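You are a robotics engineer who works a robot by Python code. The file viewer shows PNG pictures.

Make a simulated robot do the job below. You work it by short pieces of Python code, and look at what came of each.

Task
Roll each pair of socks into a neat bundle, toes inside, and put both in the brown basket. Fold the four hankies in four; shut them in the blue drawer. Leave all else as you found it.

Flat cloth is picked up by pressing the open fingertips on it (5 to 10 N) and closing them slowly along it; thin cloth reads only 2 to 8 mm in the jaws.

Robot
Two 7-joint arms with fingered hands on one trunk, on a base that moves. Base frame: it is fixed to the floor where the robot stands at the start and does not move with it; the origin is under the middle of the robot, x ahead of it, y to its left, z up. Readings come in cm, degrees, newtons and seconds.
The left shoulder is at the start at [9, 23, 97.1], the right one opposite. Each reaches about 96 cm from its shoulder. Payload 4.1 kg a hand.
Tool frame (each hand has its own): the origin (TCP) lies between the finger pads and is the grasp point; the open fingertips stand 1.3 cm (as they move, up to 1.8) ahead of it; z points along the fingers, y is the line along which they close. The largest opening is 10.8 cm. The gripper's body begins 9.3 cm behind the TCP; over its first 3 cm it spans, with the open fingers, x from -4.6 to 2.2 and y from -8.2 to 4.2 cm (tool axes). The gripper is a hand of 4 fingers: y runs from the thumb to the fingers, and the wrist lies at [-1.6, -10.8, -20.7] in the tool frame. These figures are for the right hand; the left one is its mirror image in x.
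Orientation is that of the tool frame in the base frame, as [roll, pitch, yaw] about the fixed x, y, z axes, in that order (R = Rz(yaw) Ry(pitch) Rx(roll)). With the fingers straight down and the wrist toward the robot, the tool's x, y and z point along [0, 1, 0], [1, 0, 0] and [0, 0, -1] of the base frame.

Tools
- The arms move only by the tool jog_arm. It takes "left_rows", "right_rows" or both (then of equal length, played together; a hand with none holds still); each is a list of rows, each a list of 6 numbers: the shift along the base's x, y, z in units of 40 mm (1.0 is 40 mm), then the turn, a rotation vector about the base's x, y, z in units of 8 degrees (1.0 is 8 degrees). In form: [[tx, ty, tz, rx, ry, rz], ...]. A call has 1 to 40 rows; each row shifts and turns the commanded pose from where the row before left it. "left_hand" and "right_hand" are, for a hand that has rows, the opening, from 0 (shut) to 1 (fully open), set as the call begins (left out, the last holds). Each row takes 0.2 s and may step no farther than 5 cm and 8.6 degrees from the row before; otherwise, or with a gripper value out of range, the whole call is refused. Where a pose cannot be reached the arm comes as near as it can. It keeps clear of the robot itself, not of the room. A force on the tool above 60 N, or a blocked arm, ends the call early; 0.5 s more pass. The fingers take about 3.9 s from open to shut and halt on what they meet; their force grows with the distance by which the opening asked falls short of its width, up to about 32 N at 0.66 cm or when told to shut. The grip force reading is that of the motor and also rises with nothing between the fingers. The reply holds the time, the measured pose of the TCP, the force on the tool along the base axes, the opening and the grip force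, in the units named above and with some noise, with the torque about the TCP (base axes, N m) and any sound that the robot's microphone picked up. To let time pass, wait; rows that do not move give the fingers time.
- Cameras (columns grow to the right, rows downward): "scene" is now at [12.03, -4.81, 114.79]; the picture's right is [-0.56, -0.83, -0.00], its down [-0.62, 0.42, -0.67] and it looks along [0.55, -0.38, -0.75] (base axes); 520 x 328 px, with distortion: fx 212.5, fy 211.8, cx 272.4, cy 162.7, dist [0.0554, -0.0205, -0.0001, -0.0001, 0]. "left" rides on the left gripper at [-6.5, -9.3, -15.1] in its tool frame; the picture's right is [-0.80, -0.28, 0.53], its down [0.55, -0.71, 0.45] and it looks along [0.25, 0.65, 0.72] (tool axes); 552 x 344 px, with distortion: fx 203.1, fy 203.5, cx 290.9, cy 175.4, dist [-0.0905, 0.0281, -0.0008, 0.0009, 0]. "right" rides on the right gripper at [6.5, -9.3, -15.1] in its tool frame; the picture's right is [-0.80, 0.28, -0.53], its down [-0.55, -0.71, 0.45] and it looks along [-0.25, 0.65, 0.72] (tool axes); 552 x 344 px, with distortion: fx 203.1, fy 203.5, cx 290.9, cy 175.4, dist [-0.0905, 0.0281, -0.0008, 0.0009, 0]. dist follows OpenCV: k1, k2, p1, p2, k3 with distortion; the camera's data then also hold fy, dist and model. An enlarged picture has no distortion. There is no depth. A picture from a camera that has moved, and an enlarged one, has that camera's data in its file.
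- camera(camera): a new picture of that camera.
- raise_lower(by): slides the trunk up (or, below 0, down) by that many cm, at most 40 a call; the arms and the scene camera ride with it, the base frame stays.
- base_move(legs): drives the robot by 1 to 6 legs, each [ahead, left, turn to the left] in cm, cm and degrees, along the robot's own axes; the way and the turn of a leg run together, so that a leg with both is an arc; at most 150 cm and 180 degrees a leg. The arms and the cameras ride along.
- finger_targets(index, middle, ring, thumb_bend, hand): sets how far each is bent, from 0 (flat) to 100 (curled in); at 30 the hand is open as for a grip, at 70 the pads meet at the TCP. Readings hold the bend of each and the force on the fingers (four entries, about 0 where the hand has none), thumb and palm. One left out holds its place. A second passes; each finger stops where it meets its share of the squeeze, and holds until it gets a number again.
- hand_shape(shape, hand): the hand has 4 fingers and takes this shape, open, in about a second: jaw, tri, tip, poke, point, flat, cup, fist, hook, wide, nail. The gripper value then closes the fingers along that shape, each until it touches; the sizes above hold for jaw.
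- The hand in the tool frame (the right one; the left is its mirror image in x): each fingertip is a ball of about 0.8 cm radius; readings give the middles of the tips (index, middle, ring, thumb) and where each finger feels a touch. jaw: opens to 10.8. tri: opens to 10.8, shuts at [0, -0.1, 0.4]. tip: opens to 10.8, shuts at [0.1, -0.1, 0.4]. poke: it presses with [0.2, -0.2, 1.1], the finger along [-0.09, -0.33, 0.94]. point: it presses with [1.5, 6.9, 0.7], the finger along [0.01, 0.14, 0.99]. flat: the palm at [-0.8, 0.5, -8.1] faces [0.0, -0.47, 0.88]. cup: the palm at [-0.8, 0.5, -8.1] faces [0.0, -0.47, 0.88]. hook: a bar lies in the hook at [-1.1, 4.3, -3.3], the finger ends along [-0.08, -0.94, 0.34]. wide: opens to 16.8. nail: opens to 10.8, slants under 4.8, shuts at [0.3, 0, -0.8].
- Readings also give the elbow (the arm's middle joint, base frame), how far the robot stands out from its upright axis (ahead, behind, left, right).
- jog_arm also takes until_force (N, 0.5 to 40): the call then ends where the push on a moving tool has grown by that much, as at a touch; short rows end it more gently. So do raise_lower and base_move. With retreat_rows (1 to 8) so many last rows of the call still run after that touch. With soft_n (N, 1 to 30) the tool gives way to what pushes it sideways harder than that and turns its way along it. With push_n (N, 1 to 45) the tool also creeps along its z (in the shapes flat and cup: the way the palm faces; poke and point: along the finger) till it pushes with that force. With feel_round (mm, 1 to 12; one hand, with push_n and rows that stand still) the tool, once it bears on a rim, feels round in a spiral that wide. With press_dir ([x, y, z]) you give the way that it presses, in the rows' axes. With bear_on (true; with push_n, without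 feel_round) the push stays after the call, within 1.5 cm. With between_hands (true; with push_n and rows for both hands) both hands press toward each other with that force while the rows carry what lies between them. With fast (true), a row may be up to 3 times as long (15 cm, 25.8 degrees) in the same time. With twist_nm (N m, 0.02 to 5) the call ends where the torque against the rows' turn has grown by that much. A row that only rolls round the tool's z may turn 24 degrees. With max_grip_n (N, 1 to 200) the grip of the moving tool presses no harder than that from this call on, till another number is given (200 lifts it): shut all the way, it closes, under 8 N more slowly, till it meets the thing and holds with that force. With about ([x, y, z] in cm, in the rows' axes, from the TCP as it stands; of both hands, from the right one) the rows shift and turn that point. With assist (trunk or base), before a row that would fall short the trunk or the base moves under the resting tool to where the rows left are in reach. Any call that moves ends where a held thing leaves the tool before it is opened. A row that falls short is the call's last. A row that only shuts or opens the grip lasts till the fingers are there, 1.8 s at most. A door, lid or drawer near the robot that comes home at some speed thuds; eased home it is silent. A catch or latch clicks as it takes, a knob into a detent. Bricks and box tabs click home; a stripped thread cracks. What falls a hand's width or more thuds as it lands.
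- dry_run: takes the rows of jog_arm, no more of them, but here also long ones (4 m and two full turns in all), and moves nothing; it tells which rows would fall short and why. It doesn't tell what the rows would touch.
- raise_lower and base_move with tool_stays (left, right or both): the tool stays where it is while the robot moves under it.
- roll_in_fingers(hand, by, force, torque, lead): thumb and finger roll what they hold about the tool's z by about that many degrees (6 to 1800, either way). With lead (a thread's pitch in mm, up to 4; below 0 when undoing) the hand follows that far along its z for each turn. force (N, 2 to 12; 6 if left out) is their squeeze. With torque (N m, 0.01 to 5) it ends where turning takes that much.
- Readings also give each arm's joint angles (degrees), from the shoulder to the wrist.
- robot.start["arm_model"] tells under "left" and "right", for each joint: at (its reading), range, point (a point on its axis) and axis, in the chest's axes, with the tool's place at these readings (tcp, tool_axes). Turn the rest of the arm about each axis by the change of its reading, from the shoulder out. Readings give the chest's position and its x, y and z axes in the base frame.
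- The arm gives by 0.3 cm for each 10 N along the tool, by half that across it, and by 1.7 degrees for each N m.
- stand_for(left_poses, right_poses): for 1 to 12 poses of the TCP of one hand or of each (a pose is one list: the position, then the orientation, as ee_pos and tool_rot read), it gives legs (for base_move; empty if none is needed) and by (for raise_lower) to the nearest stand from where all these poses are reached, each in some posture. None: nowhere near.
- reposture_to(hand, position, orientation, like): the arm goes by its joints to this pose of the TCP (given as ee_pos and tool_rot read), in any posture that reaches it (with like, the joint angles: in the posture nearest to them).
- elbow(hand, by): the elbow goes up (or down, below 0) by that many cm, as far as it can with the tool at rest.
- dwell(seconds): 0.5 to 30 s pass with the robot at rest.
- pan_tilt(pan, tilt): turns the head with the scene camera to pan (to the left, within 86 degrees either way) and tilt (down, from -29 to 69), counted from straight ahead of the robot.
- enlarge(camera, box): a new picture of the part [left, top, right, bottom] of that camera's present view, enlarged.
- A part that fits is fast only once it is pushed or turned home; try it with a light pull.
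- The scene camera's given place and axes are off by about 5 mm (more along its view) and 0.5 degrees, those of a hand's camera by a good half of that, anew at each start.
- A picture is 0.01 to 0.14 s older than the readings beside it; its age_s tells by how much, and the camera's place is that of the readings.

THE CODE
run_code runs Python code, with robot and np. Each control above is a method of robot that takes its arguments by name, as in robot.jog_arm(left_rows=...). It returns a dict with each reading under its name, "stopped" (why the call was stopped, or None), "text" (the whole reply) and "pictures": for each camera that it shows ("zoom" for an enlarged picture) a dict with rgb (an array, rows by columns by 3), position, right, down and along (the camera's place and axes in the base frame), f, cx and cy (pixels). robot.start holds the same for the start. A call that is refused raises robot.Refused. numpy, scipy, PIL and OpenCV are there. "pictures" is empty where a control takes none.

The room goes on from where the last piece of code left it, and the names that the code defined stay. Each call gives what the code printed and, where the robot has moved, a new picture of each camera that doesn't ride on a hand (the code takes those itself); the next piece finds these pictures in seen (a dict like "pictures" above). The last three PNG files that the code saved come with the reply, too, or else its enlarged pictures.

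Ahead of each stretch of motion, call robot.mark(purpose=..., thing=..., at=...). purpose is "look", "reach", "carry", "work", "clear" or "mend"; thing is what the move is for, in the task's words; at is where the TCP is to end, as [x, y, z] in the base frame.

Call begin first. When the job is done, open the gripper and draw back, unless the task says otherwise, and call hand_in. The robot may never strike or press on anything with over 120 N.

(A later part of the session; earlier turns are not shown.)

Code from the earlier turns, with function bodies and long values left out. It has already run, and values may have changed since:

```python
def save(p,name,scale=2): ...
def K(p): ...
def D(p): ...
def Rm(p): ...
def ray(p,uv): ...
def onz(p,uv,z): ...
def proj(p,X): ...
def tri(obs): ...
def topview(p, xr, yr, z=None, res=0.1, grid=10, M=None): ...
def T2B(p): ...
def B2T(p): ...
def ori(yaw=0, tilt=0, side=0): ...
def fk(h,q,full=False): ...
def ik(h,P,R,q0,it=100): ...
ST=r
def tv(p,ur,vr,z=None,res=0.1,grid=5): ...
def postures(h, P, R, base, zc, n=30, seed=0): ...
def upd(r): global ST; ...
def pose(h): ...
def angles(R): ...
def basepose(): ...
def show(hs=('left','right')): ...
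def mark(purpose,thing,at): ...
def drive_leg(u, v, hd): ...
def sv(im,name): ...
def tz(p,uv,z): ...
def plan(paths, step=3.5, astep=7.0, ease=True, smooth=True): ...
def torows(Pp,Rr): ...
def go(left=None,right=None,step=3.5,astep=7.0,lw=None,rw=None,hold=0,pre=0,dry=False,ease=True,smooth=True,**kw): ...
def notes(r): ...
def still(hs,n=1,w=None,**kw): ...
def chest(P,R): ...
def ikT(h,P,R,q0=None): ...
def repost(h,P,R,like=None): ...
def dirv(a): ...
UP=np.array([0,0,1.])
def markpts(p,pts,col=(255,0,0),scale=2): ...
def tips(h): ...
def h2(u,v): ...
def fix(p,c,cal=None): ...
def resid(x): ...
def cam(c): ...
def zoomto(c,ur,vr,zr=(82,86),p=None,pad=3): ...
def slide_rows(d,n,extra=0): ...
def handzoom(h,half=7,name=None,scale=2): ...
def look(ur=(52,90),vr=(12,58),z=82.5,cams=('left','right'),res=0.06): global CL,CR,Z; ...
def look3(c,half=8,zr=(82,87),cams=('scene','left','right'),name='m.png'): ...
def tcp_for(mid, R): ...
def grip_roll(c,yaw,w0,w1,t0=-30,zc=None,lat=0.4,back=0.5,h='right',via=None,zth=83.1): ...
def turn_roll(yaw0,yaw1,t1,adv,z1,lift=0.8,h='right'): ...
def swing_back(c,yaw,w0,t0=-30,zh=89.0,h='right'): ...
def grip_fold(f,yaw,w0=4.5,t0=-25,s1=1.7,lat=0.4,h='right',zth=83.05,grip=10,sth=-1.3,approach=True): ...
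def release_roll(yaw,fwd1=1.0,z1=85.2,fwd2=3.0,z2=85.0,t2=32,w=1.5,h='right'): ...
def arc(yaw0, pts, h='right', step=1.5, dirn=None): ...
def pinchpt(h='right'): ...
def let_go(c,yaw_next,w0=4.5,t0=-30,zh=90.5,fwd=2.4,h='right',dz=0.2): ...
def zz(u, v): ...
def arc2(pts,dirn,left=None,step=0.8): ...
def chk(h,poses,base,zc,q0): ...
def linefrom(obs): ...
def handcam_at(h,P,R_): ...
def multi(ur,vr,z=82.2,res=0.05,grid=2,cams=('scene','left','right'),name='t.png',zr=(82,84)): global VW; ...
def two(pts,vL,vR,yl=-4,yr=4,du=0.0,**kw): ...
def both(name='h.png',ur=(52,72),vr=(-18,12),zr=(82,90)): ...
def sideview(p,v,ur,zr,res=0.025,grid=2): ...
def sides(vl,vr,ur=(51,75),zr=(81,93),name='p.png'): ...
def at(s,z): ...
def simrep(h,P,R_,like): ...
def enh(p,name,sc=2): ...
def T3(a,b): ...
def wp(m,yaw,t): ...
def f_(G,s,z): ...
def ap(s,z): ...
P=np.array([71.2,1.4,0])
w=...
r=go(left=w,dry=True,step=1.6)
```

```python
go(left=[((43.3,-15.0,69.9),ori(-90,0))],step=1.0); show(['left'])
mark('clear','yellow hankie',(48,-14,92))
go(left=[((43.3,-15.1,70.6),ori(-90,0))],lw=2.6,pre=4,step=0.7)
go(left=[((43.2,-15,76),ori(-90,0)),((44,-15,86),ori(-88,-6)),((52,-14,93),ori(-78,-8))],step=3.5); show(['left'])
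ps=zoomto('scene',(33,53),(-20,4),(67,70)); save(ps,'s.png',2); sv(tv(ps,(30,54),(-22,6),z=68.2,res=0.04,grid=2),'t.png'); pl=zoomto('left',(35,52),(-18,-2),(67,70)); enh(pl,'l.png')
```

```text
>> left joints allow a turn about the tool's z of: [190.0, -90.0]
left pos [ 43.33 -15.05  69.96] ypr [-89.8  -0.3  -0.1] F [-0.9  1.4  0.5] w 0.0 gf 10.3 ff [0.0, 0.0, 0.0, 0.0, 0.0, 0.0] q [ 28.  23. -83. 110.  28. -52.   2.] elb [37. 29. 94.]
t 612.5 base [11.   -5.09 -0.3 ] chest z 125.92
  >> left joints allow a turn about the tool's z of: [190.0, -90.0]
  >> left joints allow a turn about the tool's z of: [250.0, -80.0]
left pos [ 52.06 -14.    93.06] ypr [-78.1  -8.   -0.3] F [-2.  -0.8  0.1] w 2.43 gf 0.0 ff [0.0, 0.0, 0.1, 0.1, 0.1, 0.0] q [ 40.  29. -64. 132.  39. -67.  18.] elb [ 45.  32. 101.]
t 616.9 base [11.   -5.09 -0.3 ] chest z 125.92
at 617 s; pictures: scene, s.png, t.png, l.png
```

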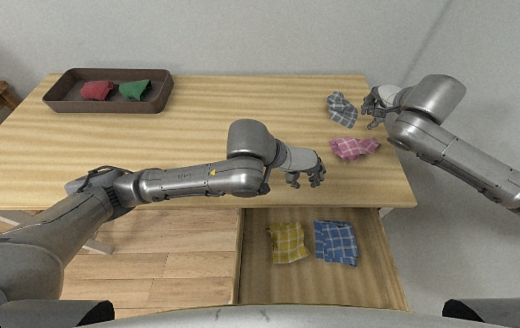

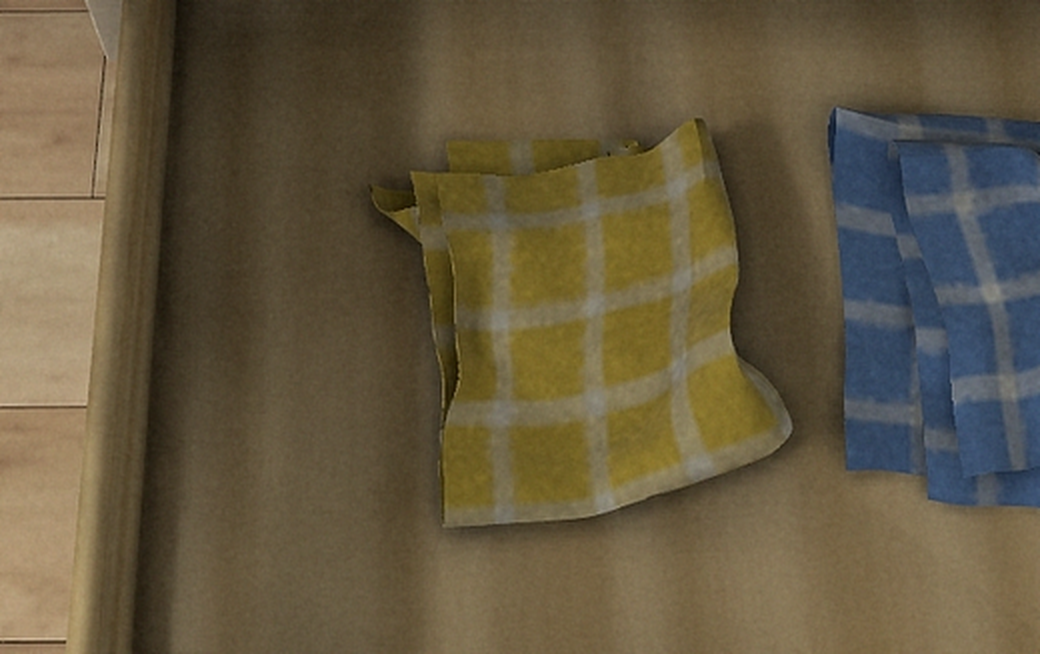

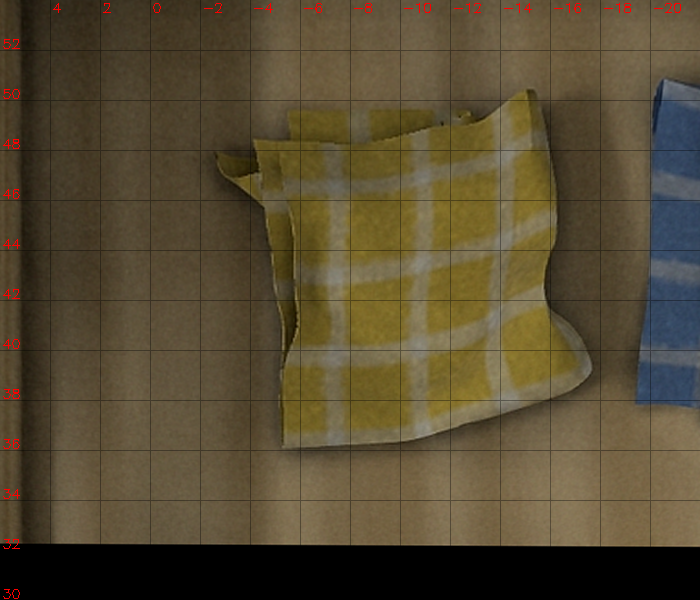

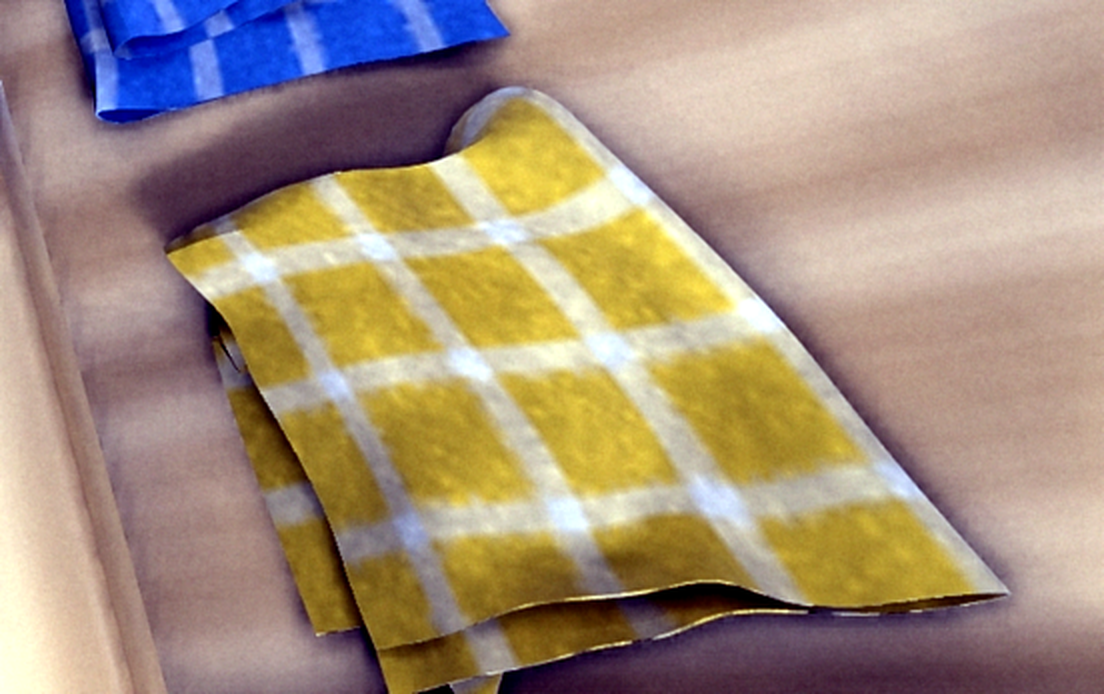

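```python
for n,a,b in [('x11',(495,218),(405,530)),('x12',(590,208),(335,385)),('x13',(680,188),(260,268)),('x21',(500,318),(568,515)),('x22',(595,305),(470,362)),('x23',(684,278),(372,245)),('x31',(502,412),(715,497)),('x32',(598,405),(610,348)),('x33',(680,380),(502,230)),('near corner',(444,526),(1008,596)),('L4',(438,174),(376,648)),('Lb',(447,142),(315,634)),('far fold',(697,119),(167,252))]:
    print(n,T3(a,b))
save(zoomto('right',(35,52),(-18,-2),(67,70)),'r.png',2) if False else None
Zs=zoomto('scene',(62,84),(-50,-22),(82,87)); save(Zs,'s.png',2); Zr=zoomto('right',(64,82),(-48,-24),(82,86)); save(Zr,'r.png',2); Zl=zoomto('left',(64,82),(-48,-24),(82,86)); save(Zl,'l.png',2)
```

```text
x11 (array([45.9, -7.3, 70.8]), array([0.04, 0.04]))
x12 (array([ 46.1, -10.6,  71.1]), array([0.07, 0.07]))
x13 (array([ 46.8, -13.9,  70.9]), array([0.13, 0.13]))
x21 (array([42.4, -7.3, 70.7]), array([0.03, 0.03]))
x22 (array([ 42.8, -10.7,  70.8]), array([0.04, 0.04]))
x23 (array([ 43.7, -13.9,  70.7]), array([0.06, 0.06]))
x31 (array([39.4, -7.4, 70. ]), array([0.01, 0.01]))
x32 (array([ 39.7, -10.7,  69.7]), array([0.05, 0.05]))
x33 (array([ 40.5, -13.7,  70. ]), array([0.05, 0.05]))
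near corner (array([35.8, -5.3, 70.1]), array([0.01, 0.01]))
L4 (array([47.6, -5.1, 70.4]), array([0.03, 0.03]))
Lb (array([48.9, -5.5, 70. ]), array([0.03, 0.03]))
far fold (array([ 49.1, -14.6,  71.7]), array([0.11, 0.11]))
at 617 s; pictures: s.png, r.png, l.png
```

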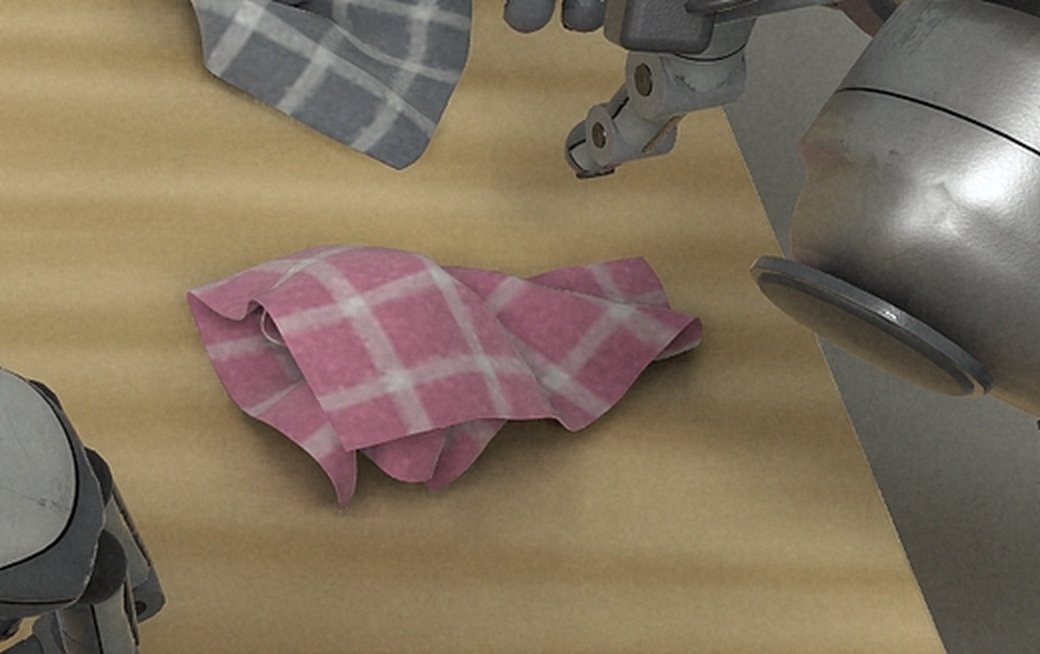

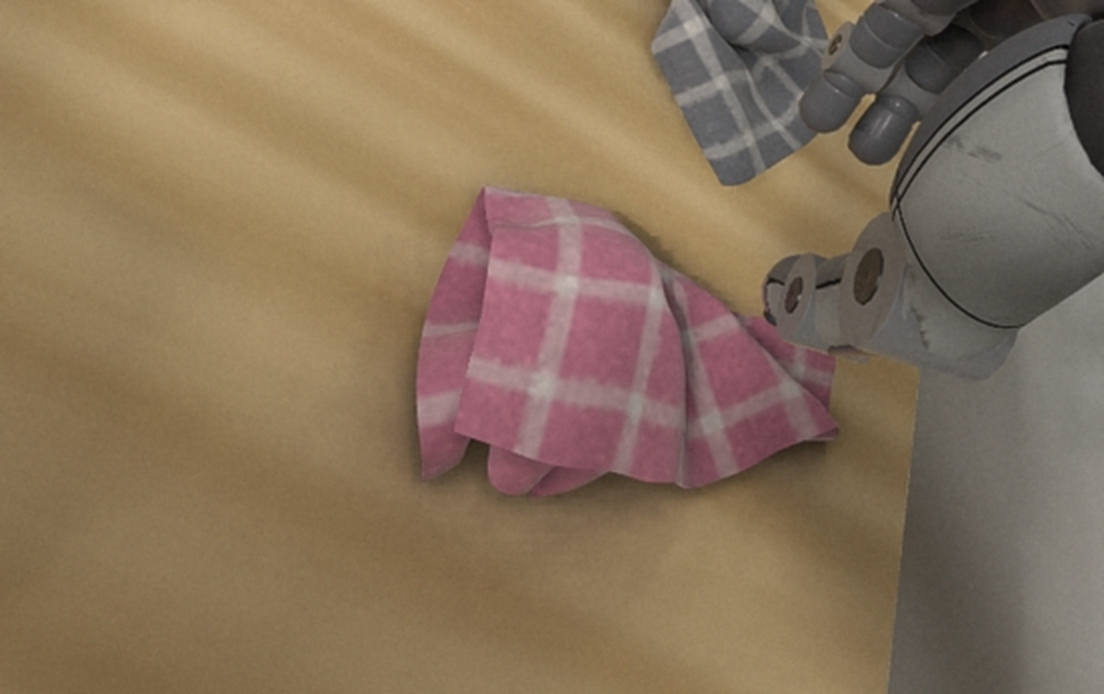

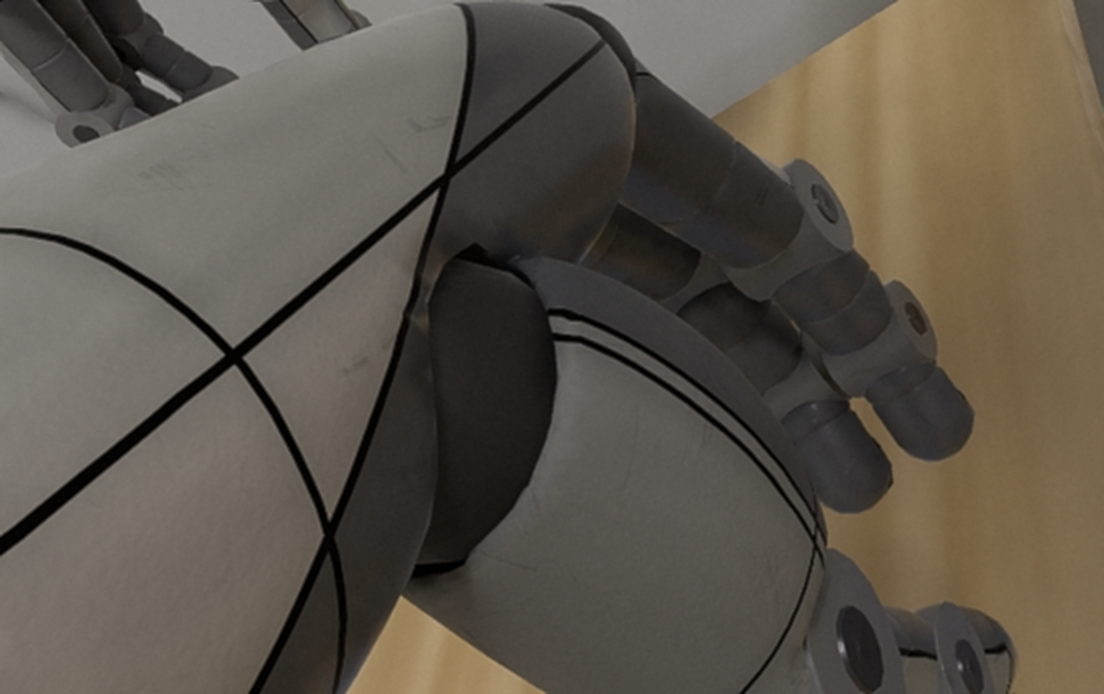

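```python
mark('mend','yellow hankie',(43.3,-15.3,70))
r=upd(robot.raise_lower(by=6)); show()
w=[((45,-15,90),ori(-86,-5)),((43.3,-15.3,76),ori(-90,0))]
r=go(left=w,dry=True)
if 'every row' in r['text']:
    go(left=w,lw=3.0); show(['left']); z=zoomto('left',(34,52),(-19,-1),(67.7,71)); enh(z,'l.png')
```

```text
left pos [ 52.07 -14.01  98.96] ypr [-78.1  -8.   -0.3] F [-0.3 -1.1 -1. ] w 2.43 gf 0.0 ff [0.1, 0.0, 0.0, 0.0, 0.1, 0.0] q [ 40.  29. -64. 132.  39. -67.  18.] elb [ 45.  32. 107.]
right pos [ 72.06 -34.15 103.85] ypr [-0.  -9.8  0.1] F [ 0.8 -1.   0.9] w 3.51 gf 0.1 ff [0.1, 0.1, 0.0, 0.0, 0.0, 0.0] q [ 25.  55. -34. 127.  22. -77.  58.] elb [ 34. -58. 113.]
t 618.2 base [11.   -5.09 -0.3 ] chest z 131.99
9 rows; every row is in reach
left fingertips at the last pose, as now bent (base frame): [[36.1, -28.1, 75.6], [38.0, -28.6, 75.6], [39.6, -29.1, 76.0], [38.3, -24.2, 75.6]]
  >> left joints allow a turn about the tool's z of: [180.0, -90.0]
left pos [ 43.22 -15.28  76.04] ypr [-90.1  -0.1   0. ] F [ 1.4 -0.4  1.4] w 2.81 gf 0.1 ff [0.1, 0.0, 0.0, 0.1, 0.0, 0.0] q [ 28.  22. -83. 110.  28. -52.   2.] elb [ 37.  29. 100.]
t 620.3 base [11.   -5.09 -0.3 ] chest z 131.99
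at 620 s; pictures: scene, l.png
```

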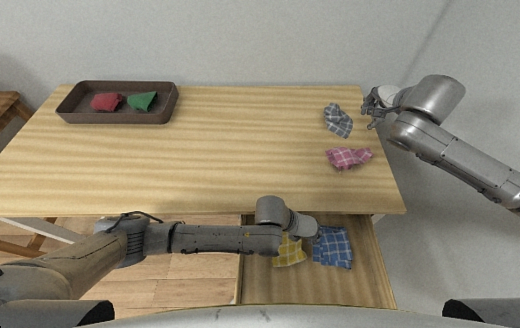

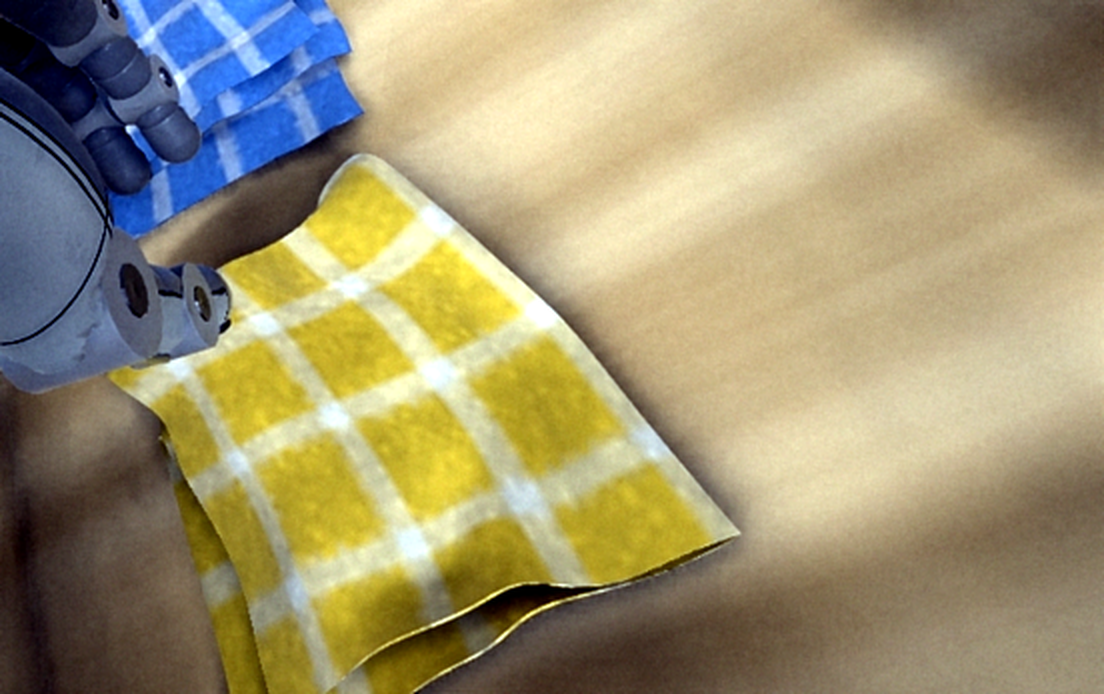

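```python
go(left=[((43.3,-15.3,69.9),ori(-90,0))],step=1.6); show(['left'])
r=upd(robot.jog_arm(left_rows=slide_rows(0.4*dirv(90),5,3),left_hand=0,max_grip_n=10)); show(['left'])
mark('mend','yellow hankie',(30,-5,83))
go(left=[((43,-13,76),ori(-90,0)),((41.5,-9,82.5),ori(-90,0))],step=2); show(['left'])
z=handzoom('left',12); enh(z,'l.png'); p=zoomto('scene',(32,52),(-18,2),(68,85)); save(p,'s.png',2)
```

```text
>> left joints allow a turn about the tool's z of: [150.0, -80.0]
left pos [ 43.36 -15.31  69.88] ypr [-90.1  -0.1   0. ] F [ 0.7 -1.   1.3] w 2.81 gf 0.0 ff [0.0, 0.0, 0.0, 0.0, 0.0, 0.0] q [ 26.  20. -85.  99.  28. -44.  -3.] elb [36. 28. 99.]
t 621.8 base [11.   -5.09 -0.3 ] chest z 131.99
left pos [ 43.28 -14.91  69.91] ypr [-90.1  -0.2   0. ] F [ 0.4 -2.7  0.7] w 0.0 gf 9.6 ff [0.1, 0.1, 0.0, 0.0, 0.1, 0.0] q [ 26.  20. -85. 100.  28. -44.  -3.] elb [36. 28. 99.]
t 625.4 base [11.   -5.09 -0.3 ] chest z 131.99
  >> left joints allow a turn about the tool's z of: [250.0, -110.0]
left pos [41.52 -9.03 82.52] ypr [-90.1   0.3   0. ] F [ 0.2 -1.1 -1.7] w 0.0 gf 9.8 ff [0.1, 0.0, 0.0, 0.0, 0.0, 0.0] q [ 28.  33. -82. 127.  28. -58.   5.] elb [ 37.  35. 103.]
t 627.9 base [11.   -5.09 -0.3 ] chest z 131.99
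at 629 s; pictures: scene, l.png, s.png
```

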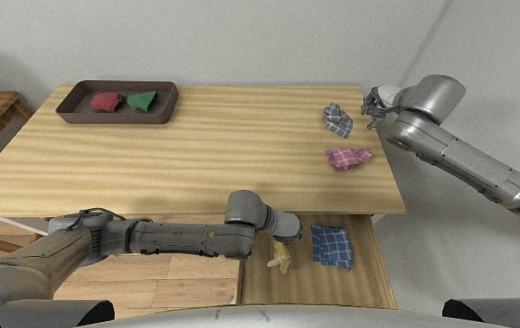

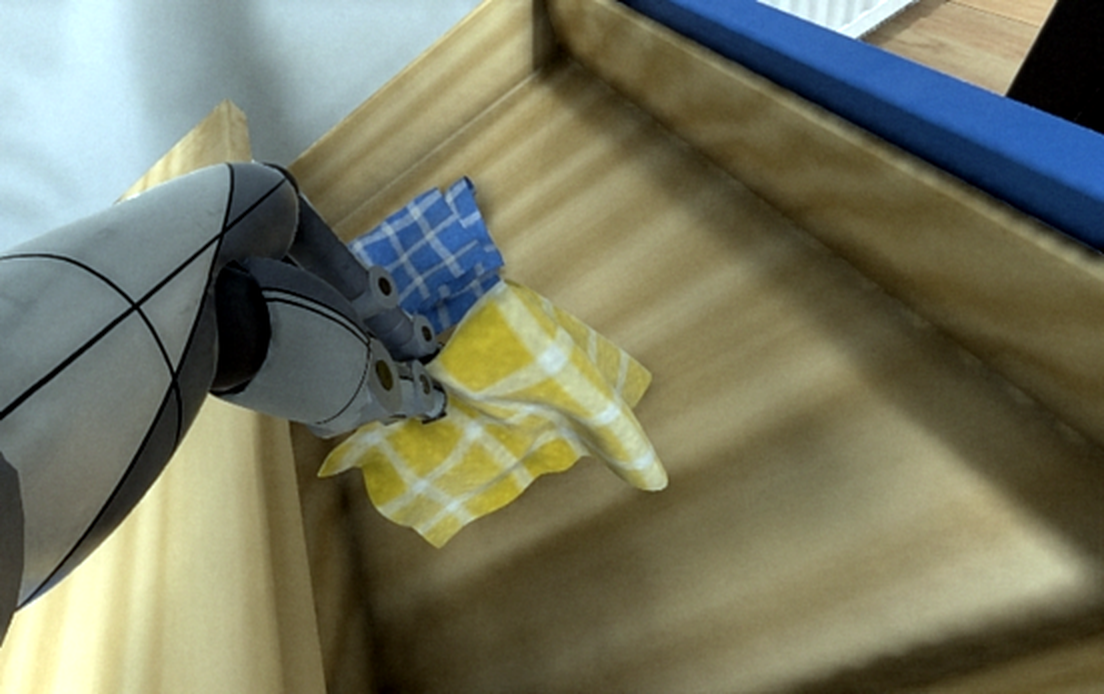

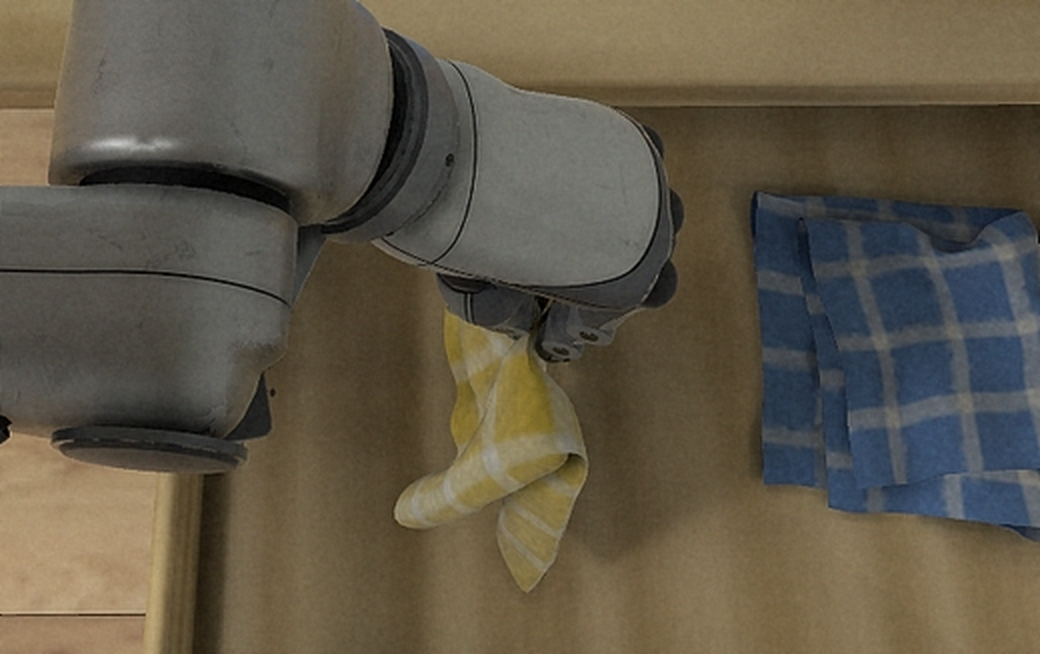

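```python
ps,pl=p,z
print(T3((528,590),(651,375)),T3((398,518),(660,486)),T3((570,455),(505,280)))
w=[((33,-4,82.5),ori(-90,0)),((29.8,-2.5,80.5),ori(-90,5)),((29.8,-10,79),ori(-90,10)),((29.8,-20,75.5),ori(-90,10)),((29.8,-30,71.5),ori(-90,5))]
chk('left',w,basepose(),132,ST['left_joint angles']); r=go(left=w,dry=True,step=2)
```

```text
(array([33.3, -8.7, 70.5]), array([0.23, 0.23])) (array([35.9, -3.5, 72.6]), array([0.03, 0.03])) (array([36.2, -9.8, 83.6]), array([0.1, 0.1]))
l [33.  -4.  82.5] [-90.   0.   0.] q [ 17.  40. -86. 136.  16. -59.   5.] e 0.0 elb [ 30.  40. 102.] wr [ 35.   7. 103.]
l [29.8 -2.5 80.5] [-90.   5.   0.] q [ 14.  39. -90. 135.  10. -64.   6.] e 0.0 elb [ 27.  40. 101.] wr [ 31.   6. 102.]
l [ 29.8 -10.   79. ] [-90.  10.   0.] q [ 17.  23. -91. 126.  11. -75.  10.] e 0.0 elb [30. 31. 97.] wr [ 31.  -3. 101.]
l [ 29.8 -20.   75.5] [-90.  10.   0.] q [ 17.   8. -92. 108.  12. -72.  10.] e 0.0 elb [30. 21. 95.] wr [ 31. -13.  98.]
l [ 29.8 -30.   71.5] [-90.   5.   0.] q [ 17.  -4. -92.  87.  12. -58.   9.] e 0.0 elb [28. 13. 96.] wr [ 31. -21.  93.]
23 rows; every row is in reach
left fingertips at the last pose, as now bent (base frame): [[19.7, -36.9, 70.9], [21.6, -37.6, 70.9], [23.3, -37.7, 71.4], [20.9, -36.0, 71.0]]
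at 629 s; pictures: scene
```

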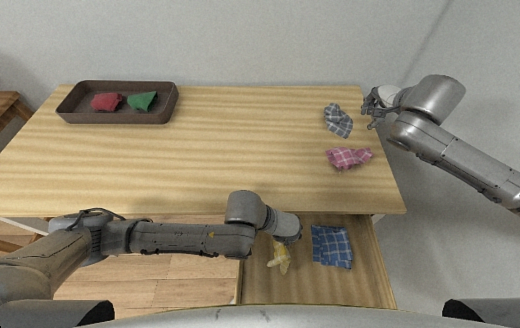

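```python
mark('carry','yellow hankie',(29.8,-33,70))
w=[((35,-5,82.5),ori(-90,0)),((31.3,-3.2,80.3),ori(-90,5)),((31.0,-9,78.7),ori(-90,10)),((30.6,-17,76.3),ori(-90,10)),((30.1,-24,73.8),ori(-90,9))]
go(left=w,step=1.8); show(['left'])
z=handzoom('left',14); enh(z,'l.png'); p=zoomto('scene',(24,42),(-28,-6),(68,80)); save(p,'s.png',2)
```

```text
>> left joints allow a turn about the tool's z of: [90.0, -60.0]
left pos [ 30.14 -23.96  73.75] ypr [-90.2   8.9  -0.1] F [ 0.2 -0.4 -0.4] w 0.0 gf 9.9 ff [0.0, 0.0, 0.0, 0.0, 0.0, 0.0] q [ 17.   4. -92. 101.  12. -68.   9.] elb [29. 18. 95.]
t 633.8 base [11.   -5.09 -0.3 ] chest z 131.99
at 634 s; pictures: scene, l.png, s.png
```

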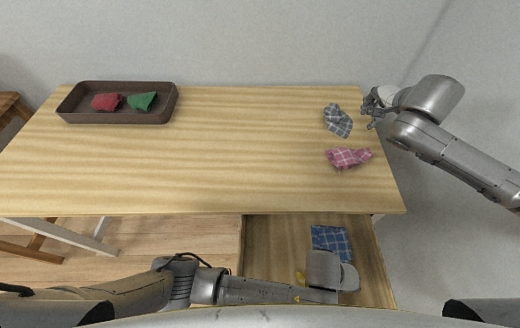

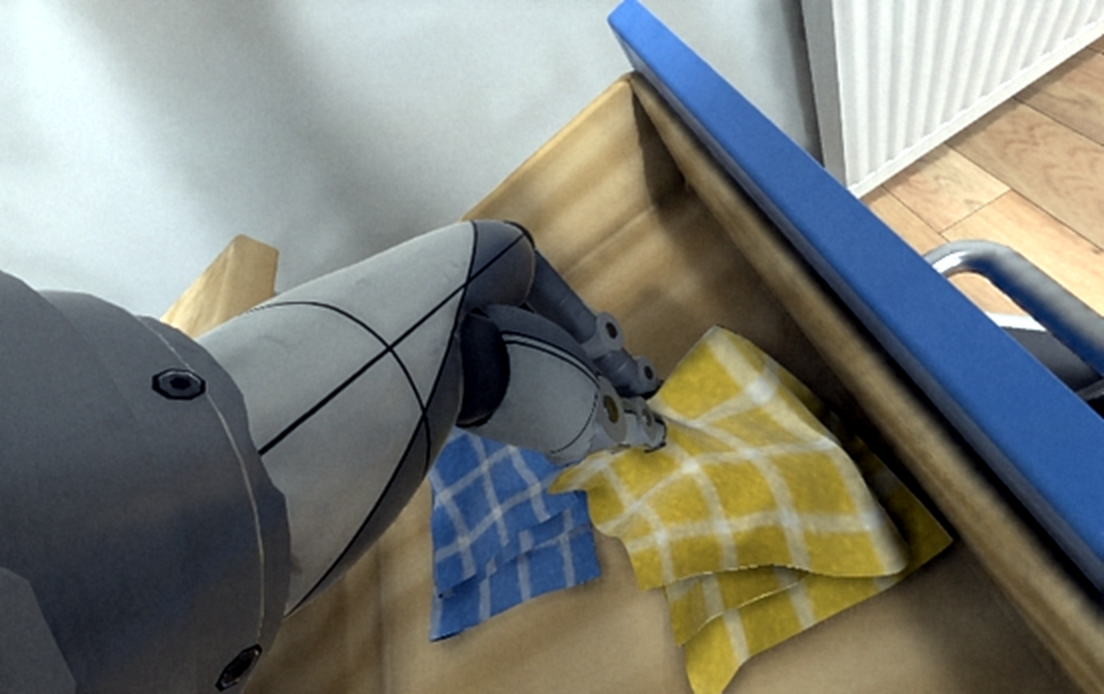

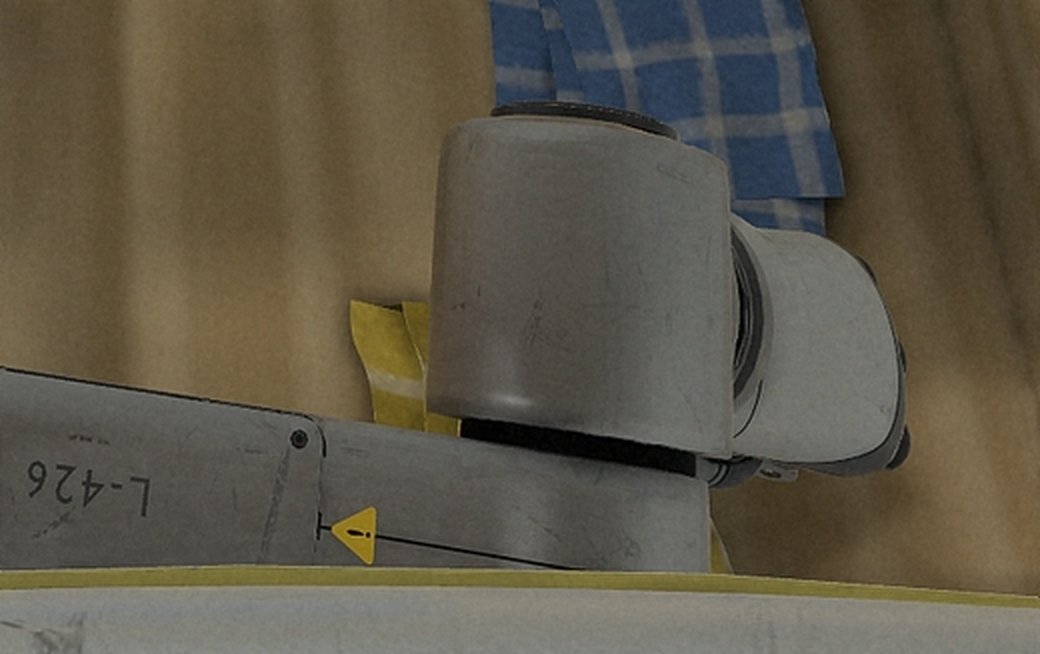

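```python
go(left=[((30.3,-29.5,71.4),ori(-90,6)),((30.4,-32.3,69.8),ori(-90,0))],step=1.3); show(['left'])
z=handzoom('left',14); enh(z,'r.png')
mark('clear','yellow hankie',(45,-18,92))
go(left=[((30.4,-32.4,70.5),ori(-90,0))],lw=2.6,pre=4,step=0.7)
go(left=[((30.5,-32,76),ori(-90,0)),((33,-28,86),ori(-88,-4)),((42,-20,92),ori(-80,-6))],step=3.5); show(['left'])
ps=zoomto('scene',(22,40),(-38,-16),(67,70)); save(ps,'s.png',2); pl=zoomto('left',(21,38),(-36,-18),(67,70)); enh(pl,'l.png')
```

```text
>> left joints allow a turn about the tool's z of: [50.0, -20.0]
left pos [ 30.39 -32.25  69.86] ypr [-89.8   0.    0.4] F [ 0.6 -0.3 -0.1] w 0.0 gf 10.1 ff [0.2, 0.0, 0.0, 0.1, 0.1, 0.0] q [ 21.  -4. -97.  83.  10. -47.  16.] elb [31. 12. 96.]
t 636.2 base [11.   -5.09 -0.3 ] chest z 131.99
  >> left joints allow a turn about the tool's z of: [50.0, -20.0]
  >> left joints allow a turn about the tool's z of: [210.0, -80.0]
left pos [ 42.08 -20.03  92.07] ypr [-79.9  -6.   -0.3] F [-0.7 -1.  -1.3] w 2.73 gf 0.0 ff [0.1, 0.0, 0.0, 0.0, 0.0, 0.0] q [ 35.  19. -81. 129.  20. -69.  25.] elb [ 41.  26. 102.]
t 640.7 base [11.   -5.09 -0.3 ] chest z 131.95
at 641 s; pictures: scene, r.png, s.png, l.png
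```

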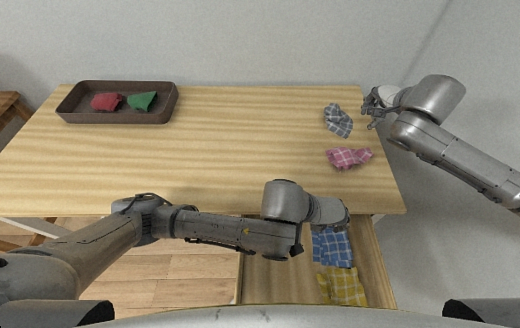

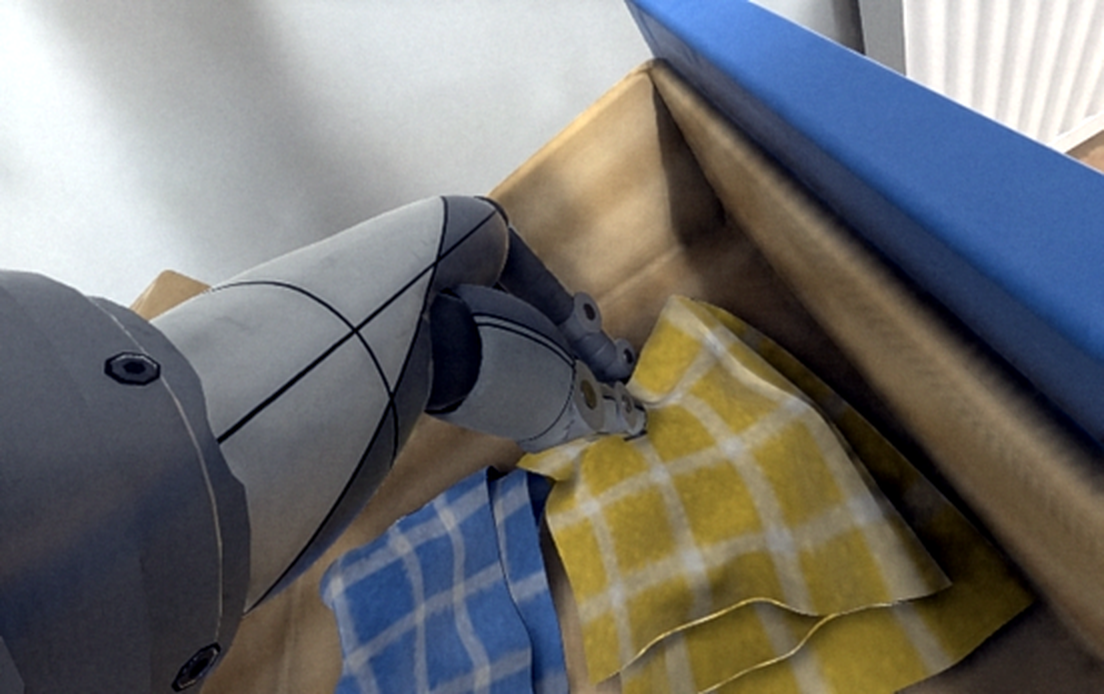

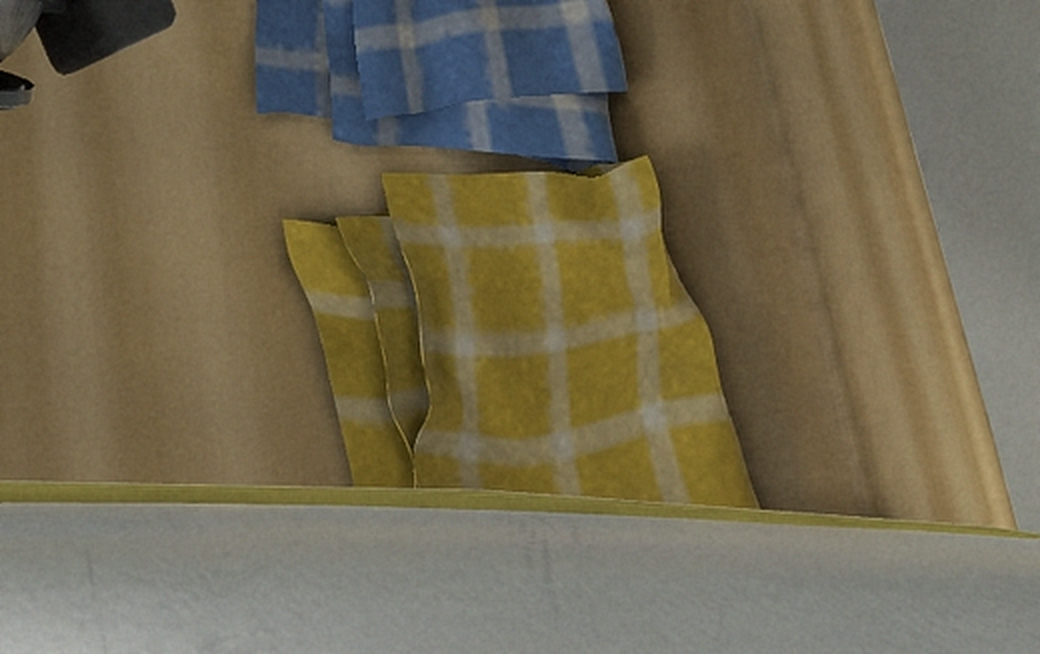

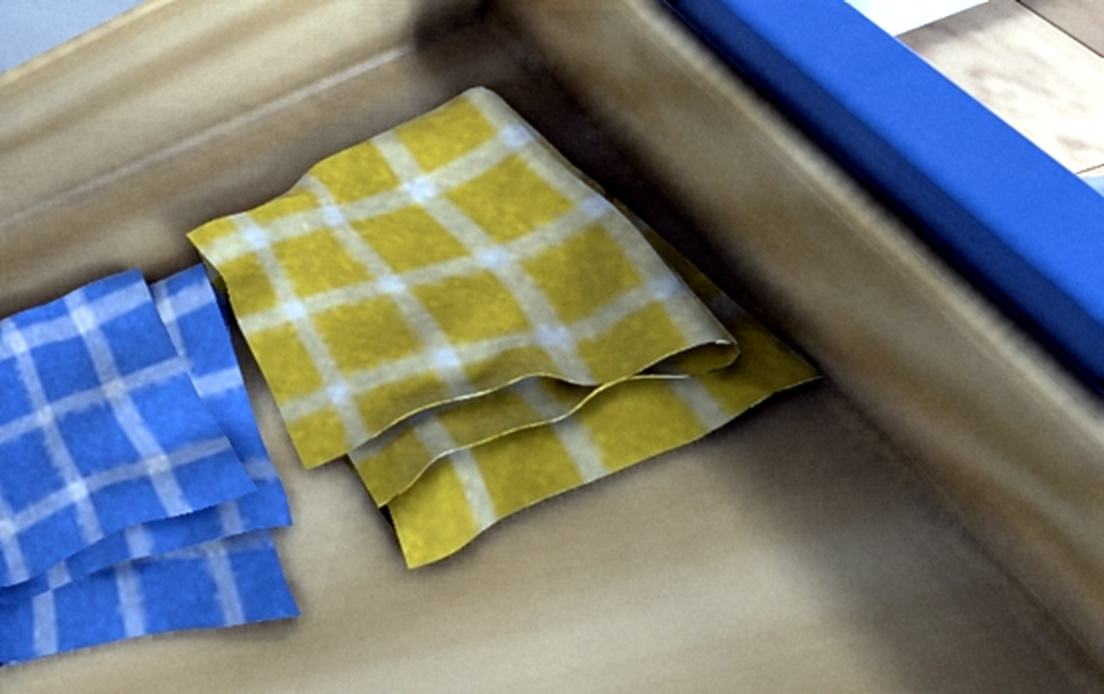

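```python
for n,a,b in [('L2',(283,220),(410,567)),('L3',(337,218),(380,505)),('L4',(383,173),(307,468)),('x11',(452,236),(342,395)),('x12',(544,234),(294,308)),('x13',(632,230),(258,238)),('x22',(556,340),(392,285)),('x31',(470,447),(548,337)),('x33',(655,418),(417,190)),('far fold',(648,156),(188,234))]:
    print(n,T3(a,b))
sv(np.hstack([tv(pl,(20,54),(-38,-16),z=68.8,res=0.04,grid=2),tv(cam('scene'),(20,54),(-38,-16),z=68.8,res=0.04,grid=2)]),'t.png')
```

```text
L2 (array([ 33.9, -19.6,  69.6]), array([0.14, 0.14]))
L3 (array([ 33.9, -21.6,  69.8]), array([0.18, 0.18]))
L4 (array([ 35.5, -23.8,  68.4]), array([0.21, 0.21]))
x11 (array([ 33.4, -26.1,  67.9]), array([0.26, 0.26]))
x12 (array([ 33.4, -29.3,  68.8]), array([0.15, 0.15]))
x13 (array([ 33.4, -32.4,  69.4]), array([0.19, 0.19]))
x22 (array([ 30.1, -29.2,  68.3]), array([0.2, 0.2]))
x31 (array([ 26.9, -25.5,  68.6]), array([0.15, 0.15]))
x33 (array([ 27.7, -32.1,  69. ]), array([0.14, 0.14]))
far fold (array([ 35.8, -33.3,  70.1]), array([0.2, 0.2]))
at 641 s; pictures: t.png
```

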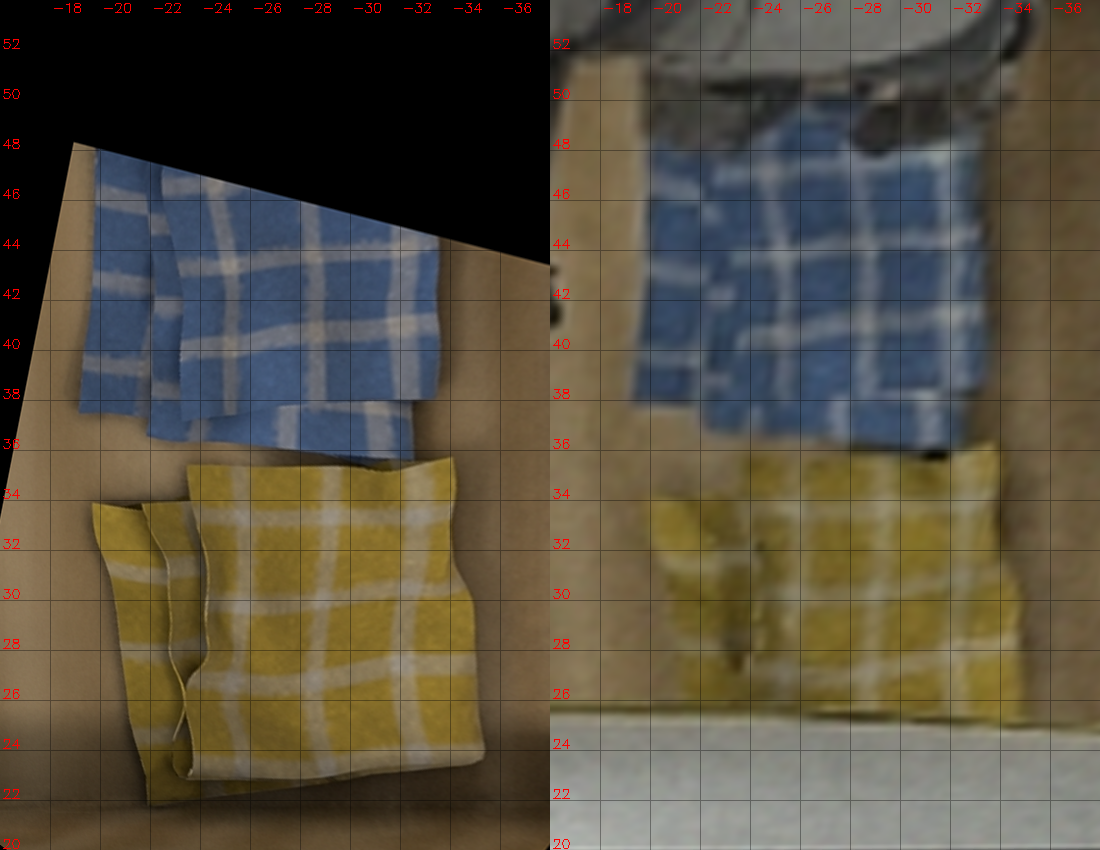

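```python
Zs2=zoomto('scene',(64,82),(-48,-24),(82,86)); save(Zs2,'s.png',2); Zr2=zoomto('right',(64,82),(-48,-24),(82,86)); save(Zr2,'r.png',2)
def T2(pa,a,pb,b):
    X,e=tri([(pa,h2(*a)),(pb,h2(*b))]); return B2T(X).round(1),e
for n,a,b in [('A',(343,450),(456,431)),('B',(342,510),(423,482)),('leftbend',(188,292),(486,186)),('loop',(700,320),(838,430)),('e1',(572,431),(690,488)),('x1',(402,382),(543,387)),('x2',(350,308),(567,288)),('x3',(480,362),(638,403)),('x4',(620,315),(797,392))]:
    print(n,T2(Zs,a,Zr,b))
print('C',tz(Zs,h2(643,257),82.3),tz(Zs,h2(675,310),82.3),tz(Zs,h2(525,278),82.3))
Zc=zoomto('scene',(72,80),(-48,-38),(82,85)); save(Zc,'c.png',2)
```

```text
A (array([ 67.1, -30.2,  84.6]), [0.11, 0.11])
B (array([ 66. , -30.3,  82.7]), [0.0, 0.0])
leftbend (array([ 75.7, -26.5,  82.8]), [0.08, 0.08])
loop (array([ 72.2, -43.4,  85.5]), [0.09, 0.09])
e1 (array([ 68.6, -38.6,  83.8]), [0.03, 0.03])
x1 (array([ 68.4, -31.7,  86.8]), [0.02, 0.02])
x2 (array([ 71.8, -30.8,  86.5]), [0.14, 0.14])
x3 (array([ 69.3, -34.7,  86.7]), [0.08, 0.08])
x4 (array([ 73.3, -41.5,  84.4]), [0.12, 0.12])
C [[ 77.92 -44.3   82.3 ]] [[ 75.3  -44.79  82.3 ]] [[ 76.89 -39.53  82.3 ]]
at 641 s; pictures: s.png, r.png, c.png
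```

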